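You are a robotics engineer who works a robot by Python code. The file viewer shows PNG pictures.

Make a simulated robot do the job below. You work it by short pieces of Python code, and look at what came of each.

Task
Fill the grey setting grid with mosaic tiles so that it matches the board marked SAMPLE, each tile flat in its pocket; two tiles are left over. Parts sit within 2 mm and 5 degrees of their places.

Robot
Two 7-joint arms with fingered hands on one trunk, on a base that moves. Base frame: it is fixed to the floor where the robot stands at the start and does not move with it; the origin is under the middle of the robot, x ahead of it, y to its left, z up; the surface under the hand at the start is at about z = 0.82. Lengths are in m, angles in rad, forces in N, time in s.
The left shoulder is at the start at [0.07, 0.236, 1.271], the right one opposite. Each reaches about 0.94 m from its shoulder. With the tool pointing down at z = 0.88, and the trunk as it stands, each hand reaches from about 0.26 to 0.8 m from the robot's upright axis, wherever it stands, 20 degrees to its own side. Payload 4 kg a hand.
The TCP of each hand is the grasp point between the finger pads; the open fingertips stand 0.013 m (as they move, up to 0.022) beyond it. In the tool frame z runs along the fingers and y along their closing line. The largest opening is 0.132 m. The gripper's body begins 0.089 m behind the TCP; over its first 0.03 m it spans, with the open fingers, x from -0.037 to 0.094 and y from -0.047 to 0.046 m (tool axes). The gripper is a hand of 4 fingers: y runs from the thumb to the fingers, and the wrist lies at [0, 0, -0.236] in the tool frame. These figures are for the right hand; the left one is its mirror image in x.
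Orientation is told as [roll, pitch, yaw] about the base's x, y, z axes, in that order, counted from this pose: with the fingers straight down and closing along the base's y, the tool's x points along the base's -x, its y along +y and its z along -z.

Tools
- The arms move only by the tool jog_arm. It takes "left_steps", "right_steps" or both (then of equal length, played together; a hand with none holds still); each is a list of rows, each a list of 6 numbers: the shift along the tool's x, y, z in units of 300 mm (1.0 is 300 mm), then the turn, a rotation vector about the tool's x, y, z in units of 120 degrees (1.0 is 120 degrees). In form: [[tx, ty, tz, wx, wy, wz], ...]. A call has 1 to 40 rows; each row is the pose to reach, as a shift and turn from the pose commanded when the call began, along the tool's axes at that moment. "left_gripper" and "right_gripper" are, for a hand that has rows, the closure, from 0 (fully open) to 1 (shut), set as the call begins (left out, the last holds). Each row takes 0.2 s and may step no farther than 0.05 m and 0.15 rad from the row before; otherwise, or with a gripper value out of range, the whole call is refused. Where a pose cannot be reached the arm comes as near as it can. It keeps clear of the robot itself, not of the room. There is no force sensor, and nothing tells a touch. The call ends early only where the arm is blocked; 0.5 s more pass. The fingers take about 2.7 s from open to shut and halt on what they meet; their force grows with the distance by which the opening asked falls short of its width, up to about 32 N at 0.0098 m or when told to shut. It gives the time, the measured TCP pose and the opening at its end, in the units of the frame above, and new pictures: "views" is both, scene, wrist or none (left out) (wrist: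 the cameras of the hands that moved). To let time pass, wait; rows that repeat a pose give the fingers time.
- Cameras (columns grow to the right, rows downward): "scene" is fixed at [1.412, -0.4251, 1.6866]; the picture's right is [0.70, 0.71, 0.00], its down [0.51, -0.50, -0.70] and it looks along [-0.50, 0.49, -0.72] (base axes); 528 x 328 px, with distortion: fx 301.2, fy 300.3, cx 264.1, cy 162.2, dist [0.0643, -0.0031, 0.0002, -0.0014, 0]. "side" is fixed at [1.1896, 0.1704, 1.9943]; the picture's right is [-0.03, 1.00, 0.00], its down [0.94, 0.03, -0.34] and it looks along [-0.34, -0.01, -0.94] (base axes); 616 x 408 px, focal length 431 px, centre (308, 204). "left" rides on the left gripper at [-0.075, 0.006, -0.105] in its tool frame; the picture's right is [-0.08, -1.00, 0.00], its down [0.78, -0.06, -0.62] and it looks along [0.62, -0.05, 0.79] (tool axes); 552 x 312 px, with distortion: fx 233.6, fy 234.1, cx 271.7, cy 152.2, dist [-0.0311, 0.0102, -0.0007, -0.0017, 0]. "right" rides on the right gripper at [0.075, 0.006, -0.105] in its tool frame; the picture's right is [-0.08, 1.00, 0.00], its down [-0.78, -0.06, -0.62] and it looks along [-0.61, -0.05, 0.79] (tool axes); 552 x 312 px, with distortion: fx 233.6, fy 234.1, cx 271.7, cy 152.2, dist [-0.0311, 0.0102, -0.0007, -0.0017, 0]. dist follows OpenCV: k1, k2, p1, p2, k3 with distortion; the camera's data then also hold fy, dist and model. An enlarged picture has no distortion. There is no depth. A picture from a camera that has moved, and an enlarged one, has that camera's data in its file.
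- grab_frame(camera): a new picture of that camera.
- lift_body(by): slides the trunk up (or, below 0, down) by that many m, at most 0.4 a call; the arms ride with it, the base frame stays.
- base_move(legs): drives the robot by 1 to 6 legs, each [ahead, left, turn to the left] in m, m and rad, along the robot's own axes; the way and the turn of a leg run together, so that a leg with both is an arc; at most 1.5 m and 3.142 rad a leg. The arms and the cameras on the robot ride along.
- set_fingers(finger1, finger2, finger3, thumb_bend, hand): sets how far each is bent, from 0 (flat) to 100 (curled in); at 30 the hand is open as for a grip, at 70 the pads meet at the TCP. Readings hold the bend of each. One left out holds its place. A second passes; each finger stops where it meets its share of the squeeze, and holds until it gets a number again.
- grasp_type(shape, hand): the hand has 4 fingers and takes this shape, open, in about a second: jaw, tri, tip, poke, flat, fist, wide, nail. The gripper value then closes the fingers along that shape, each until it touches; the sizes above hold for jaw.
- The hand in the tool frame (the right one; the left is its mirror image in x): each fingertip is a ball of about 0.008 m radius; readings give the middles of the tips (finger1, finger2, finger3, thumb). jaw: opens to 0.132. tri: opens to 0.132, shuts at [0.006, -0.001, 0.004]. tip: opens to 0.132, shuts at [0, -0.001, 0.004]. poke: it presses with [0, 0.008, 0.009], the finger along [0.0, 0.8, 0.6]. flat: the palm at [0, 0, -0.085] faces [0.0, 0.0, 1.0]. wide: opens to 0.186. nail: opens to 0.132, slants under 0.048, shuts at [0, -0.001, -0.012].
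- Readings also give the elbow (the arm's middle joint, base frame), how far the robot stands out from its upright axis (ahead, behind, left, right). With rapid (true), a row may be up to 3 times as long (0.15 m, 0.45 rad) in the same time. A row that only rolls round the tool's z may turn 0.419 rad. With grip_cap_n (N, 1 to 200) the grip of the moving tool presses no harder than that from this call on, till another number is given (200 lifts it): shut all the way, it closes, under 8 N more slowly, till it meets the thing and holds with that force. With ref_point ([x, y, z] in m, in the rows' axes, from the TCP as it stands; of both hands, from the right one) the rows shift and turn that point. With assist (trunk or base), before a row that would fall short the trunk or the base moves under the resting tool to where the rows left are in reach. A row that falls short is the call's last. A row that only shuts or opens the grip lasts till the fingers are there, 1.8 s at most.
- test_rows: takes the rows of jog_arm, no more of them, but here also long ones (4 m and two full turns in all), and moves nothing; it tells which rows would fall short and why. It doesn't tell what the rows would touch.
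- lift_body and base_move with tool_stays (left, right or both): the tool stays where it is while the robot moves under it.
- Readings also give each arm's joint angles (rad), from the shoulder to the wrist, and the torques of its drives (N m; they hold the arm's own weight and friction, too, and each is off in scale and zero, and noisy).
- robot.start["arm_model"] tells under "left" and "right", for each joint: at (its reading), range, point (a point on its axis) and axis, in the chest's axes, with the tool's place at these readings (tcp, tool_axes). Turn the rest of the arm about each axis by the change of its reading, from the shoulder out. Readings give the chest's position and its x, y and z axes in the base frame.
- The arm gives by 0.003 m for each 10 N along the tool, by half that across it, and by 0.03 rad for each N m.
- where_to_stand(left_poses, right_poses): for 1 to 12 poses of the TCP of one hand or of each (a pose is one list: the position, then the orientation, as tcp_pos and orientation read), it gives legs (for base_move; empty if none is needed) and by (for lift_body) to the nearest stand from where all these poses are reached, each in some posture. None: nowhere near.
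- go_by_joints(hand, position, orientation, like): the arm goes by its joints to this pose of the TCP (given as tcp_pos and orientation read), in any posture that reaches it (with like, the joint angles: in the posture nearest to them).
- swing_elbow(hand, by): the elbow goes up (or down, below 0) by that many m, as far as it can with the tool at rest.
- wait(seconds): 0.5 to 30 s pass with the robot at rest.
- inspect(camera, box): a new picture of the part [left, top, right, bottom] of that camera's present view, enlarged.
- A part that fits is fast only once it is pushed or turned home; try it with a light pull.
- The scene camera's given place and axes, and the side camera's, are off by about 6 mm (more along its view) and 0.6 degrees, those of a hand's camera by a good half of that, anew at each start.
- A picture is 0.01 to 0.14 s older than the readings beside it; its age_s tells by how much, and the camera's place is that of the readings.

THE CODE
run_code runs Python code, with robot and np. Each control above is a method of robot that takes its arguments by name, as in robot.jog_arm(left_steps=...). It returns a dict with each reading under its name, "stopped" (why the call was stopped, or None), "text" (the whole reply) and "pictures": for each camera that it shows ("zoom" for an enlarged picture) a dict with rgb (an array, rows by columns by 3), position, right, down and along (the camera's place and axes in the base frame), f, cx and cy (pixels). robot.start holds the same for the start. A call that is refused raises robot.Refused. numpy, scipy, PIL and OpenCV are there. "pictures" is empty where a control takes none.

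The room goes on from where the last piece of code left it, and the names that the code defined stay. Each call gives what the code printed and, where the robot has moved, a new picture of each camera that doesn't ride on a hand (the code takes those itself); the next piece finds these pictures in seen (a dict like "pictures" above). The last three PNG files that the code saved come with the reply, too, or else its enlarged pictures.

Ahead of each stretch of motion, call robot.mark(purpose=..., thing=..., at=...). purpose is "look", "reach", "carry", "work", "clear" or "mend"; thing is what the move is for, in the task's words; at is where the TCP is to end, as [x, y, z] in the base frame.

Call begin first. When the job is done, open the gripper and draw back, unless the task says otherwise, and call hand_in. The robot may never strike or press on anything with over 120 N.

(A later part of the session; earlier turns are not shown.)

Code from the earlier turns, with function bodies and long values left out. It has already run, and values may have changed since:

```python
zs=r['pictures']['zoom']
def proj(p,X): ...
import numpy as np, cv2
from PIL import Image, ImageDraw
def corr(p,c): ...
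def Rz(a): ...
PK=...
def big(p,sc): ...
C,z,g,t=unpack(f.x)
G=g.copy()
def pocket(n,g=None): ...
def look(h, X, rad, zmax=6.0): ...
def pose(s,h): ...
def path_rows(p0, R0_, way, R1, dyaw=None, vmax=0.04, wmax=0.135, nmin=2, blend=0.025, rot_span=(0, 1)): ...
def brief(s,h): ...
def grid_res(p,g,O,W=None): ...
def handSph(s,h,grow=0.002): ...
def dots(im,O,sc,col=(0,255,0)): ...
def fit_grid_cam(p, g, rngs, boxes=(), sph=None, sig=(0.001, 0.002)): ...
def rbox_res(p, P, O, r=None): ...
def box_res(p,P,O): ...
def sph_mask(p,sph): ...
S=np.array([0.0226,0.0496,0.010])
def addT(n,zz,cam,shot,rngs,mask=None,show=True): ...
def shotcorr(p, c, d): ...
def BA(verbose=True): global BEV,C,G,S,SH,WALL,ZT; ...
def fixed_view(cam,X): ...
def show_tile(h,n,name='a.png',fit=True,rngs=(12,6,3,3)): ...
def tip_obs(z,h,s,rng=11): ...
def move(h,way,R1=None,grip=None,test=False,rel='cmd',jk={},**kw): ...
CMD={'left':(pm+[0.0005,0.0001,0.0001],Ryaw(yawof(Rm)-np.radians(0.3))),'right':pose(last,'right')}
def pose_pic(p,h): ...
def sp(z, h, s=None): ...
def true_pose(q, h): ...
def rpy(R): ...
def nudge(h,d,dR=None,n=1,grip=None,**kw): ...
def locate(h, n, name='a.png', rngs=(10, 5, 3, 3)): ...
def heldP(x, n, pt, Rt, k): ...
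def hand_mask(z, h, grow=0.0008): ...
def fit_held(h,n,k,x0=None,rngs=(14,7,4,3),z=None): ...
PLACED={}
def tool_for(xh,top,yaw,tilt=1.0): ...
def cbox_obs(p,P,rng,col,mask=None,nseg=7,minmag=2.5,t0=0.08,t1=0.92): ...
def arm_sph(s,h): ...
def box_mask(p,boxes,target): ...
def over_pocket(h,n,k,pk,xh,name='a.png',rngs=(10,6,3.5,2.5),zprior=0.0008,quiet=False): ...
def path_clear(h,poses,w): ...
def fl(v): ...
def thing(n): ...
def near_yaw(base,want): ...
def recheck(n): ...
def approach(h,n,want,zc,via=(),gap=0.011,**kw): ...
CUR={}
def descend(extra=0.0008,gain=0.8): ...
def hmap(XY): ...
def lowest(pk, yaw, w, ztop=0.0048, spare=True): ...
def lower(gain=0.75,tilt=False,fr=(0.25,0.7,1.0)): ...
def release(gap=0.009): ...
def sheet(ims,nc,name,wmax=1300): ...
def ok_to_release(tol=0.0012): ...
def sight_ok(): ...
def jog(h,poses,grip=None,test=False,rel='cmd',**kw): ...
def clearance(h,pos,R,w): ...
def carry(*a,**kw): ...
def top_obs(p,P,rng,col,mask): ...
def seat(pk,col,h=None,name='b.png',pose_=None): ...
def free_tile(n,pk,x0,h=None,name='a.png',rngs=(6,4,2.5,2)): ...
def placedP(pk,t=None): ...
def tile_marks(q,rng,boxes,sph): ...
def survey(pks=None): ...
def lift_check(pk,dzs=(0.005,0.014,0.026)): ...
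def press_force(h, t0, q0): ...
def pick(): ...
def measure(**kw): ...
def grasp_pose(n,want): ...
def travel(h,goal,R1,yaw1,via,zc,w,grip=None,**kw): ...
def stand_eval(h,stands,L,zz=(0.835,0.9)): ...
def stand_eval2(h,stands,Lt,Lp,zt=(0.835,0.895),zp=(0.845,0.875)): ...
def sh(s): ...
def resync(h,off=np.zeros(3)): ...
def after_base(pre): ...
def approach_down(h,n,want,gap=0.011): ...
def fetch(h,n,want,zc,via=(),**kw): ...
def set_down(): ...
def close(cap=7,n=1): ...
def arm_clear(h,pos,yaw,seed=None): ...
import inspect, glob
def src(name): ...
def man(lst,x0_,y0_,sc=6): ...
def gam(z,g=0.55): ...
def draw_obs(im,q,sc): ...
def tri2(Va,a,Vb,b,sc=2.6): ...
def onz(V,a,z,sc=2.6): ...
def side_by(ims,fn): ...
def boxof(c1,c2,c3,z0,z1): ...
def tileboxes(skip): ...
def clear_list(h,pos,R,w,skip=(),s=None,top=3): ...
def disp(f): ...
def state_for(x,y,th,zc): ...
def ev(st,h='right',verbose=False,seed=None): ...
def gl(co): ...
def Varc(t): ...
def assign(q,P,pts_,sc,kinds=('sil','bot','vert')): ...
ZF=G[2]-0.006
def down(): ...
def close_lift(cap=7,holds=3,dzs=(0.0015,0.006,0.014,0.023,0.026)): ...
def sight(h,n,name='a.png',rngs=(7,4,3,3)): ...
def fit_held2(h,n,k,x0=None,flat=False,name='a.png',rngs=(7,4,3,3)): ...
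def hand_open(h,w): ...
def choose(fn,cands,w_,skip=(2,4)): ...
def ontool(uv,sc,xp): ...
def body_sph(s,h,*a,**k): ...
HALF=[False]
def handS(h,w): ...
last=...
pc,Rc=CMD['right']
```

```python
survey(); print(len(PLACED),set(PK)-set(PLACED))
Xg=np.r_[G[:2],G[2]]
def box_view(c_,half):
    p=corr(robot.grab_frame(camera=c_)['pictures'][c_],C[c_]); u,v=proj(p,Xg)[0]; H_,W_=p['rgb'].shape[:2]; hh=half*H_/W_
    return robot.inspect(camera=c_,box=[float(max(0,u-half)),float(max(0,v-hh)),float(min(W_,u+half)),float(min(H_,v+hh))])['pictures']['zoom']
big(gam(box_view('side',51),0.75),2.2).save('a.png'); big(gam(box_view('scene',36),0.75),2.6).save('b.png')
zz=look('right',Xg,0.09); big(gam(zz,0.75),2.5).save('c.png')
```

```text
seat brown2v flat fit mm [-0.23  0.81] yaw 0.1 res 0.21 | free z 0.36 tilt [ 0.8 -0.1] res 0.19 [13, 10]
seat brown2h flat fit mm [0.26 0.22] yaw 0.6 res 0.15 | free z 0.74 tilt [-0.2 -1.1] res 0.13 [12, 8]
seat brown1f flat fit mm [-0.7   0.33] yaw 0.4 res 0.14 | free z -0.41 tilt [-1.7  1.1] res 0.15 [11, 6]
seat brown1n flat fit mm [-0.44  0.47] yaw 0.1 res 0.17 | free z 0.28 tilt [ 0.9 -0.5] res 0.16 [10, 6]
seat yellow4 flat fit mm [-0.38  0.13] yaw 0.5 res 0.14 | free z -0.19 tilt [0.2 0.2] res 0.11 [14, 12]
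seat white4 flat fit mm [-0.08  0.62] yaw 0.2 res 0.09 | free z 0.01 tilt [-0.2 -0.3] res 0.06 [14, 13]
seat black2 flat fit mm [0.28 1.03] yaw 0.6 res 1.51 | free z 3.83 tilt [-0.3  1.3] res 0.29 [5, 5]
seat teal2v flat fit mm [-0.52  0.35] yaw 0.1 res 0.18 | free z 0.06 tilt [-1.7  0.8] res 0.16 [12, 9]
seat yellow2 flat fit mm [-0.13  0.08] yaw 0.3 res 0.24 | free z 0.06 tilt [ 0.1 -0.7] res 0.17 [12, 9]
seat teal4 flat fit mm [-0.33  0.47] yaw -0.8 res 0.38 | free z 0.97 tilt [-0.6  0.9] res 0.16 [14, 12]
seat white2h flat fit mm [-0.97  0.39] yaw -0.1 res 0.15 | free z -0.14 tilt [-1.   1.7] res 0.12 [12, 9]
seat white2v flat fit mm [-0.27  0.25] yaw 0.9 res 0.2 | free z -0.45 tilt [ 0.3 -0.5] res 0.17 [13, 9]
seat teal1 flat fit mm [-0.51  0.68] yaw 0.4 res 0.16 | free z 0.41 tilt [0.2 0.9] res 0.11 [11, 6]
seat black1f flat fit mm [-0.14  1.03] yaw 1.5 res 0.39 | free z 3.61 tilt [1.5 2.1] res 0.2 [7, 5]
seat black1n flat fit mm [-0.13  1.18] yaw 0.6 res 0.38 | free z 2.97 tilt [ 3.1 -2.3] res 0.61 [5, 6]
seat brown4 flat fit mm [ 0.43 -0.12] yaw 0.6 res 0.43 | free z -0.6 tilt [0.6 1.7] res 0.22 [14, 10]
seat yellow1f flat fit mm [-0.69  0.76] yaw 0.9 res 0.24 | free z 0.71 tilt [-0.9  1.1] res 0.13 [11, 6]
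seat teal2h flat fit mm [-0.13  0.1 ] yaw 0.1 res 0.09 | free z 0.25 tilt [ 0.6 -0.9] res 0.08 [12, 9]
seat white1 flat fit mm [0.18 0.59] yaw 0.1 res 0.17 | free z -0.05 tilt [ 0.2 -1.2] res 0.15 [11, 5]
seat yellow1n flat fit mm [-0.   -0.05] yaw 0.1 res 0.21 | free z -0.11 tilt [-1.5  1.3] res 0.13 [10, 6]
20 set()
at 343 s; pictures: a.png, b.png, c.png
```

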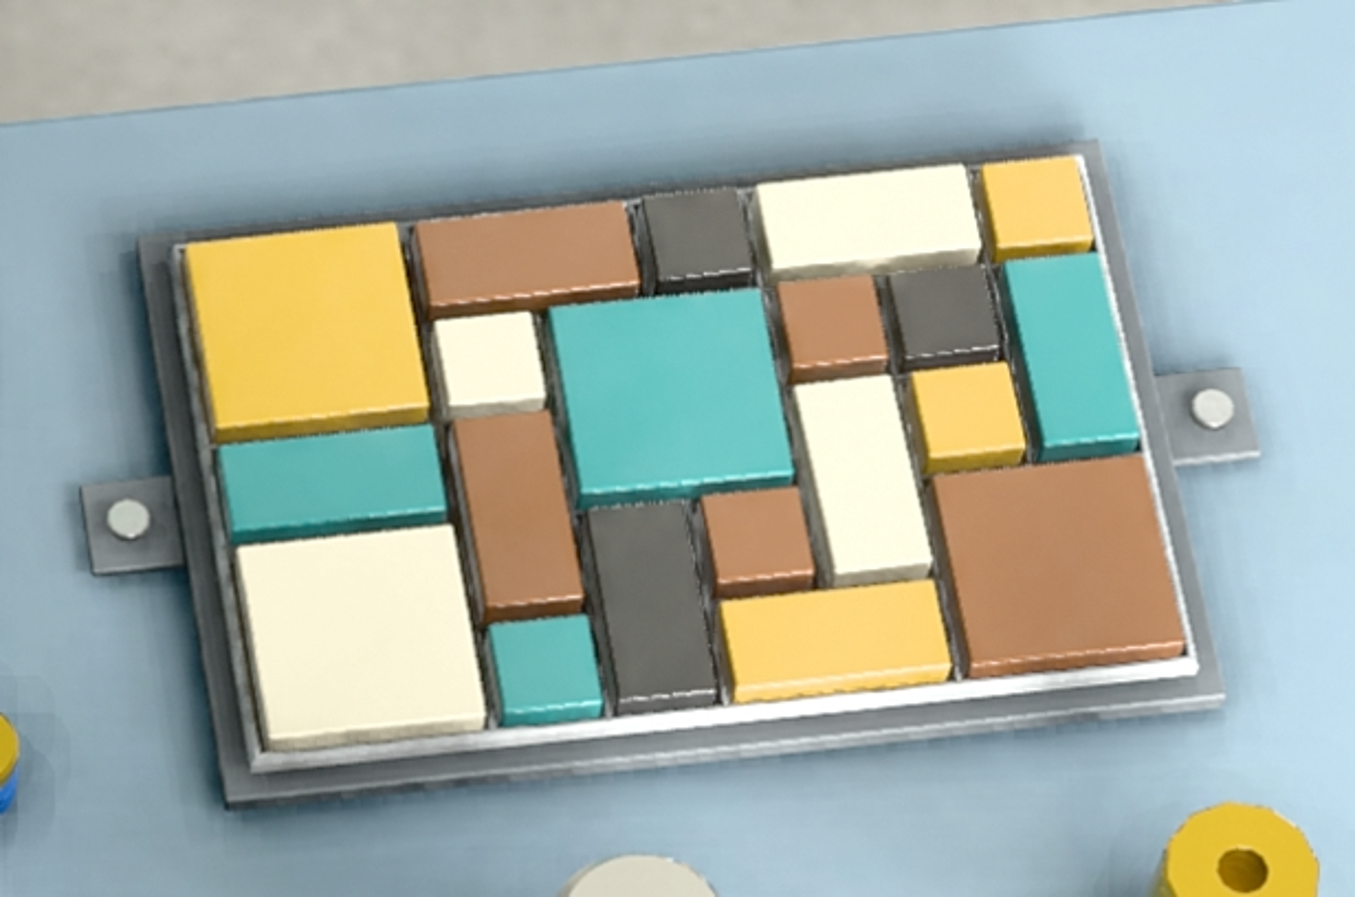

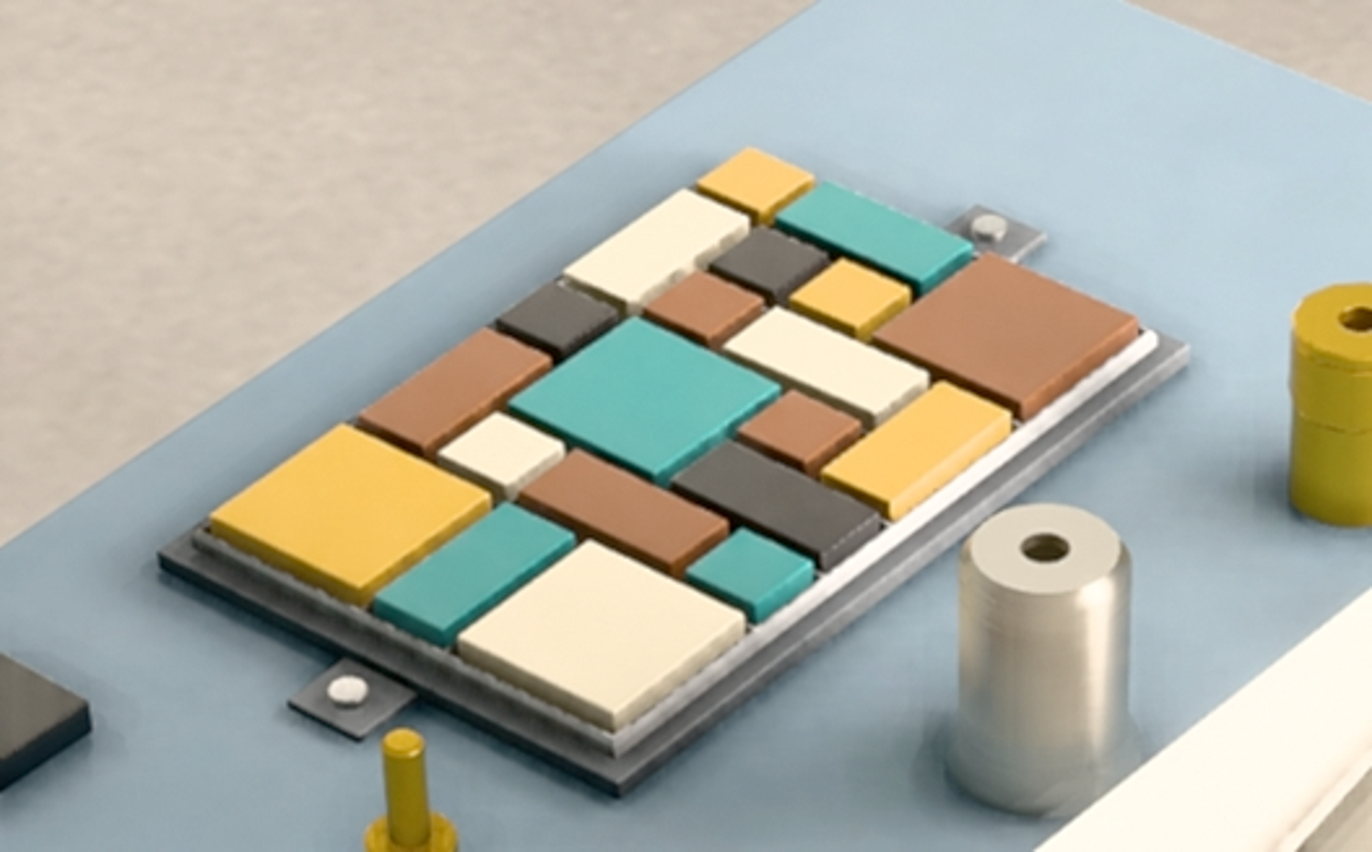

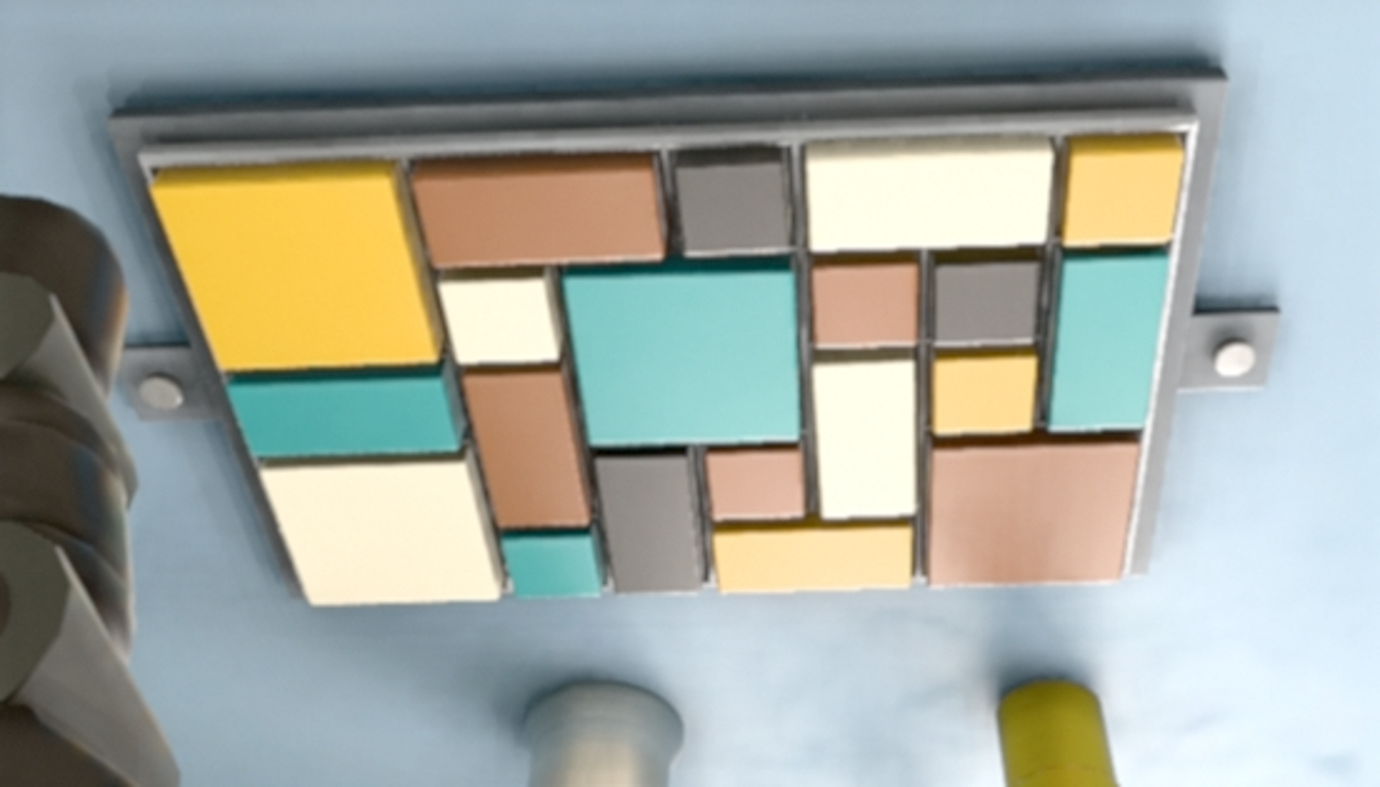

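```python
def rect(q,zp,ppm=5000):
    gx=np.arange(0.078,-0.078,-1/ppm); gy=np.arange(0.118,-0.118,-1/ppm); GX,GY=np.meshgrid(gx,gy,indexing='ij')
    Wp=np.c_[GX.ravel(),GY.ravel(),np.zeros(GX.size)]@Rz(G[3]).T+[G[0],G[1],zp]; uv=(proj(q,Wp)-0.5).astype(np.float32).reshape(*GX.shape,2)
    im=Image.fromarray(cv2.remap(gam(q,0.6)['rgb'],uv[...,0],uv[...,1],cv2.INTER_CUBIC)); d=ImageDraw.Draw(im)
    for pk,(c,r_,w_,h_) in PK.items():
        o=Rz(-G[3])@(pocket(pk)-[G[0],G[1],0]); a,b=S[h_-1]/2,S[w_-1]/2
        d.rectangle([(0.118-o[1]-b)*ppm,(0.078-o[0]-a)*ppm,(0.118-o[1]+b)*ppm,(0.078-o[0]+a)*ppm],outline=(255,0,0))
    return im
zsd=corr(box_view('side',51),C['side']); zsc2=corr(box_view('scene',40),C['scene'])
rect(zsd,ZF+S[2]).save('a.png'); rect(zsc2,ZF+S[2]).save('b.png')
ims=[big(globals()[k_],0.8) for k_ in('zs','zs2','zg','zl','z1','za')]; sheet(ims,3,'c.png')
```

```text
at 343 s; pictures: a.png, b.png, c.png
```

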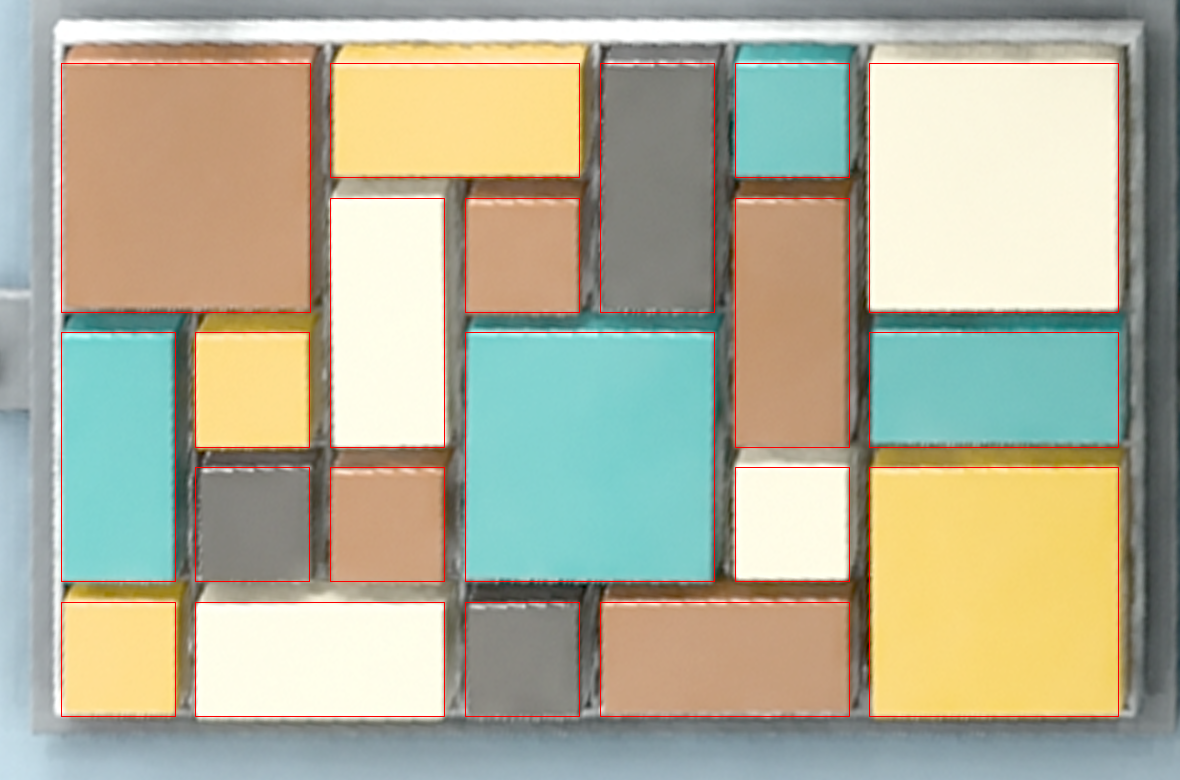

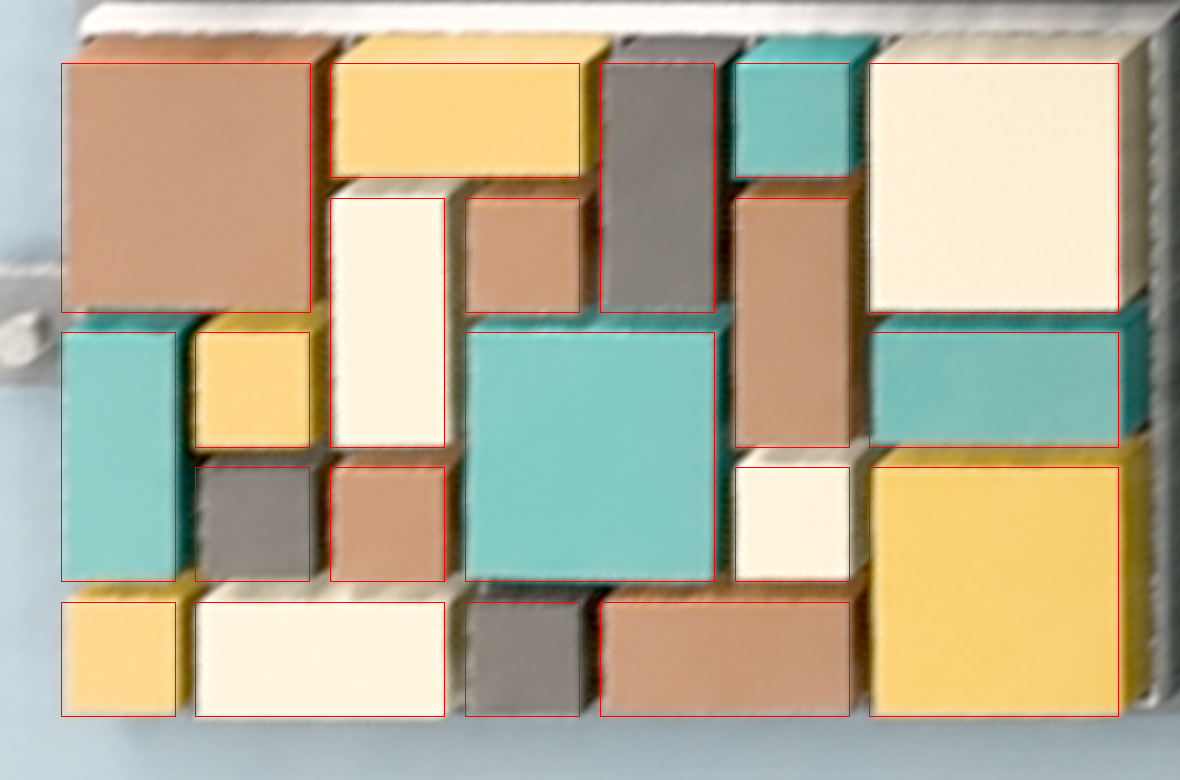

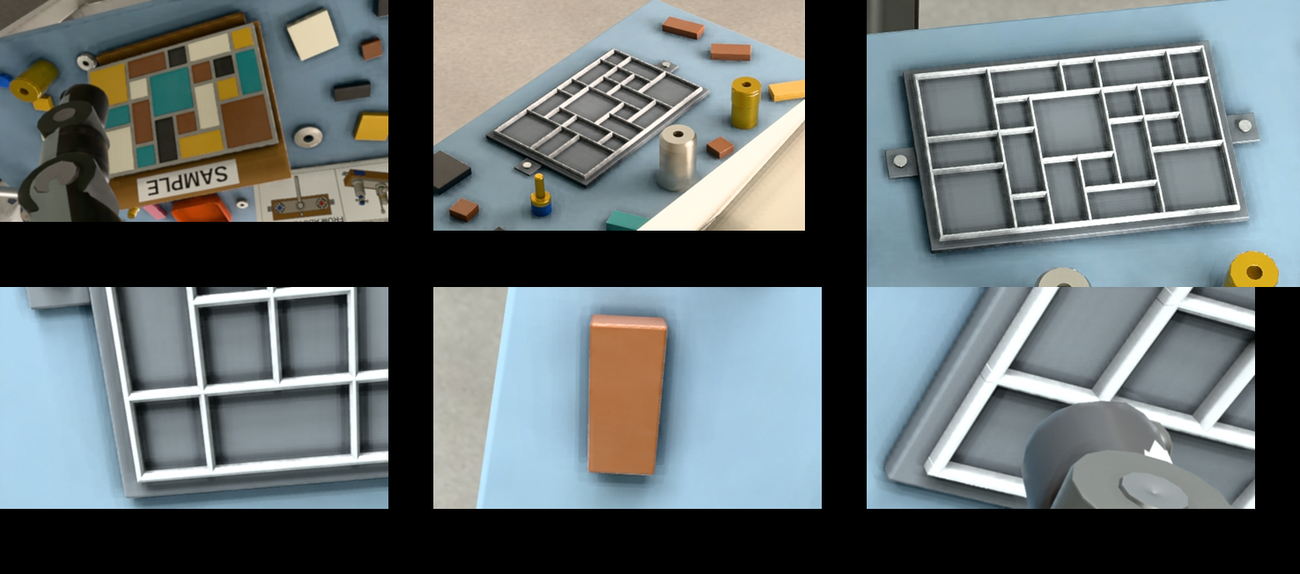

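```python
a_=big(zs,1.6).rotate(180); b_=big(zsd,1.25).rotate(180); side_by([a_,b_],'a.png')
s0=robot.start['pictures']['side']['rgb']; s1=robot.grab_frame(camera='side')['pictures']['side']['rgb']
cr=lambda im:Image.fromarray(im[80:330,60:500]).resize((1320,750),Image.BICUBIC)
cr(s0).save('b.png'); cr(s1).save('c.png')
recheck('p2'); recheck('k4')
```

```text
(1653, 510) [(883, 504), (770, 510)]
recheck p2 18 0.3 [-0. -0.  0.]
recheck k4 18 0.3 [ 0.1 -0.  -0.3]
at 343 s; pictures: a.png, b.png, c.png
```

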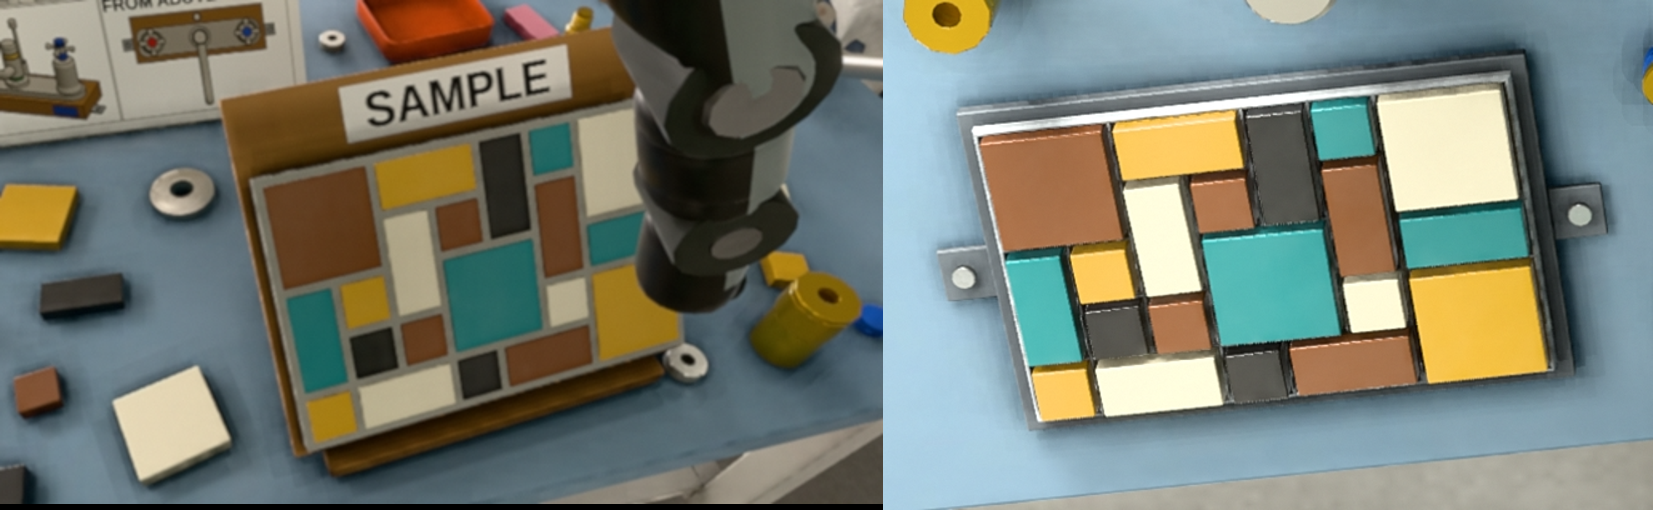

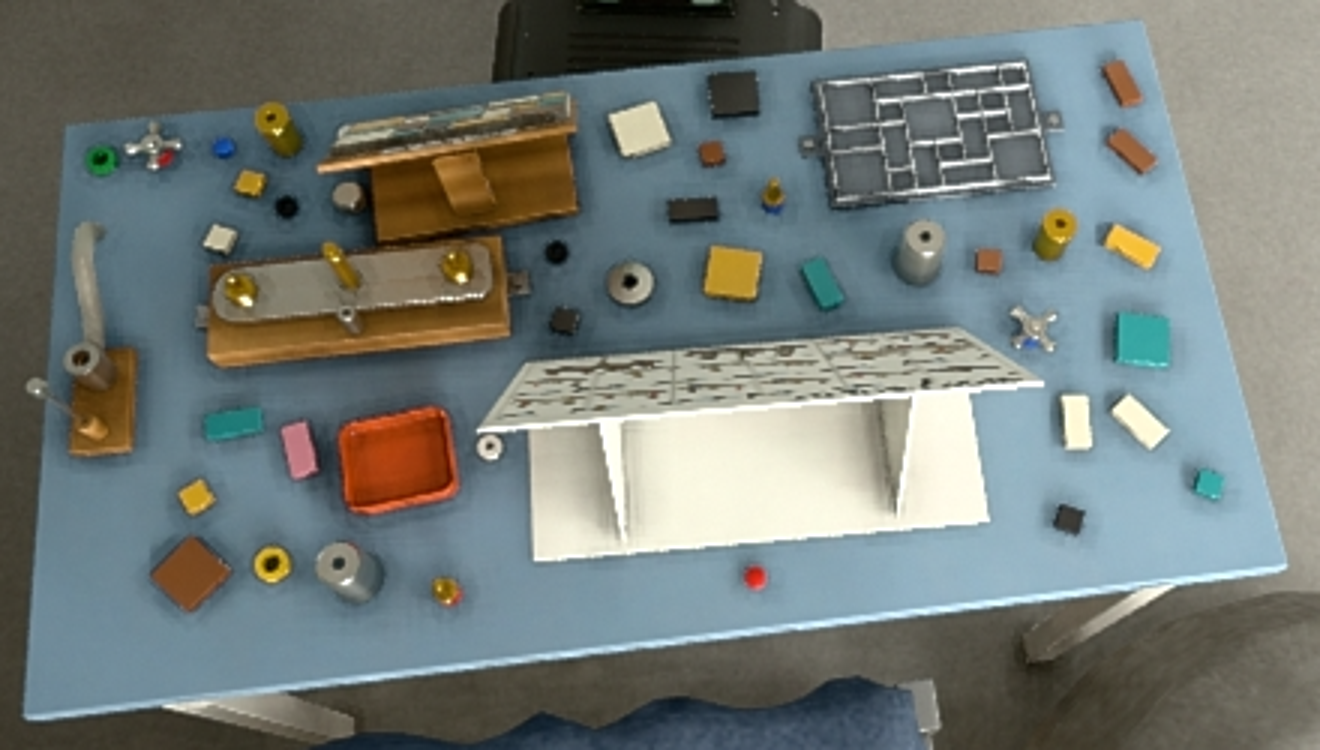

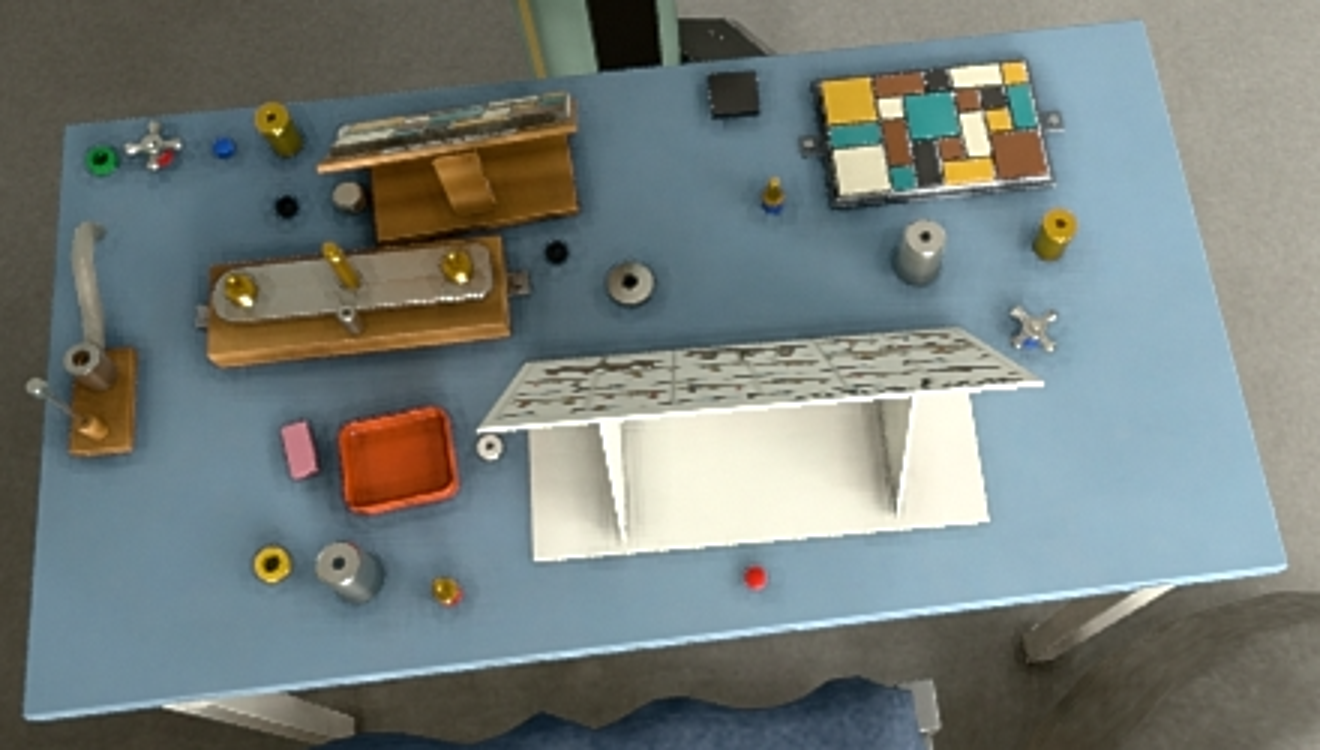

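Request:
hand_in()

```text
Handed in.
```

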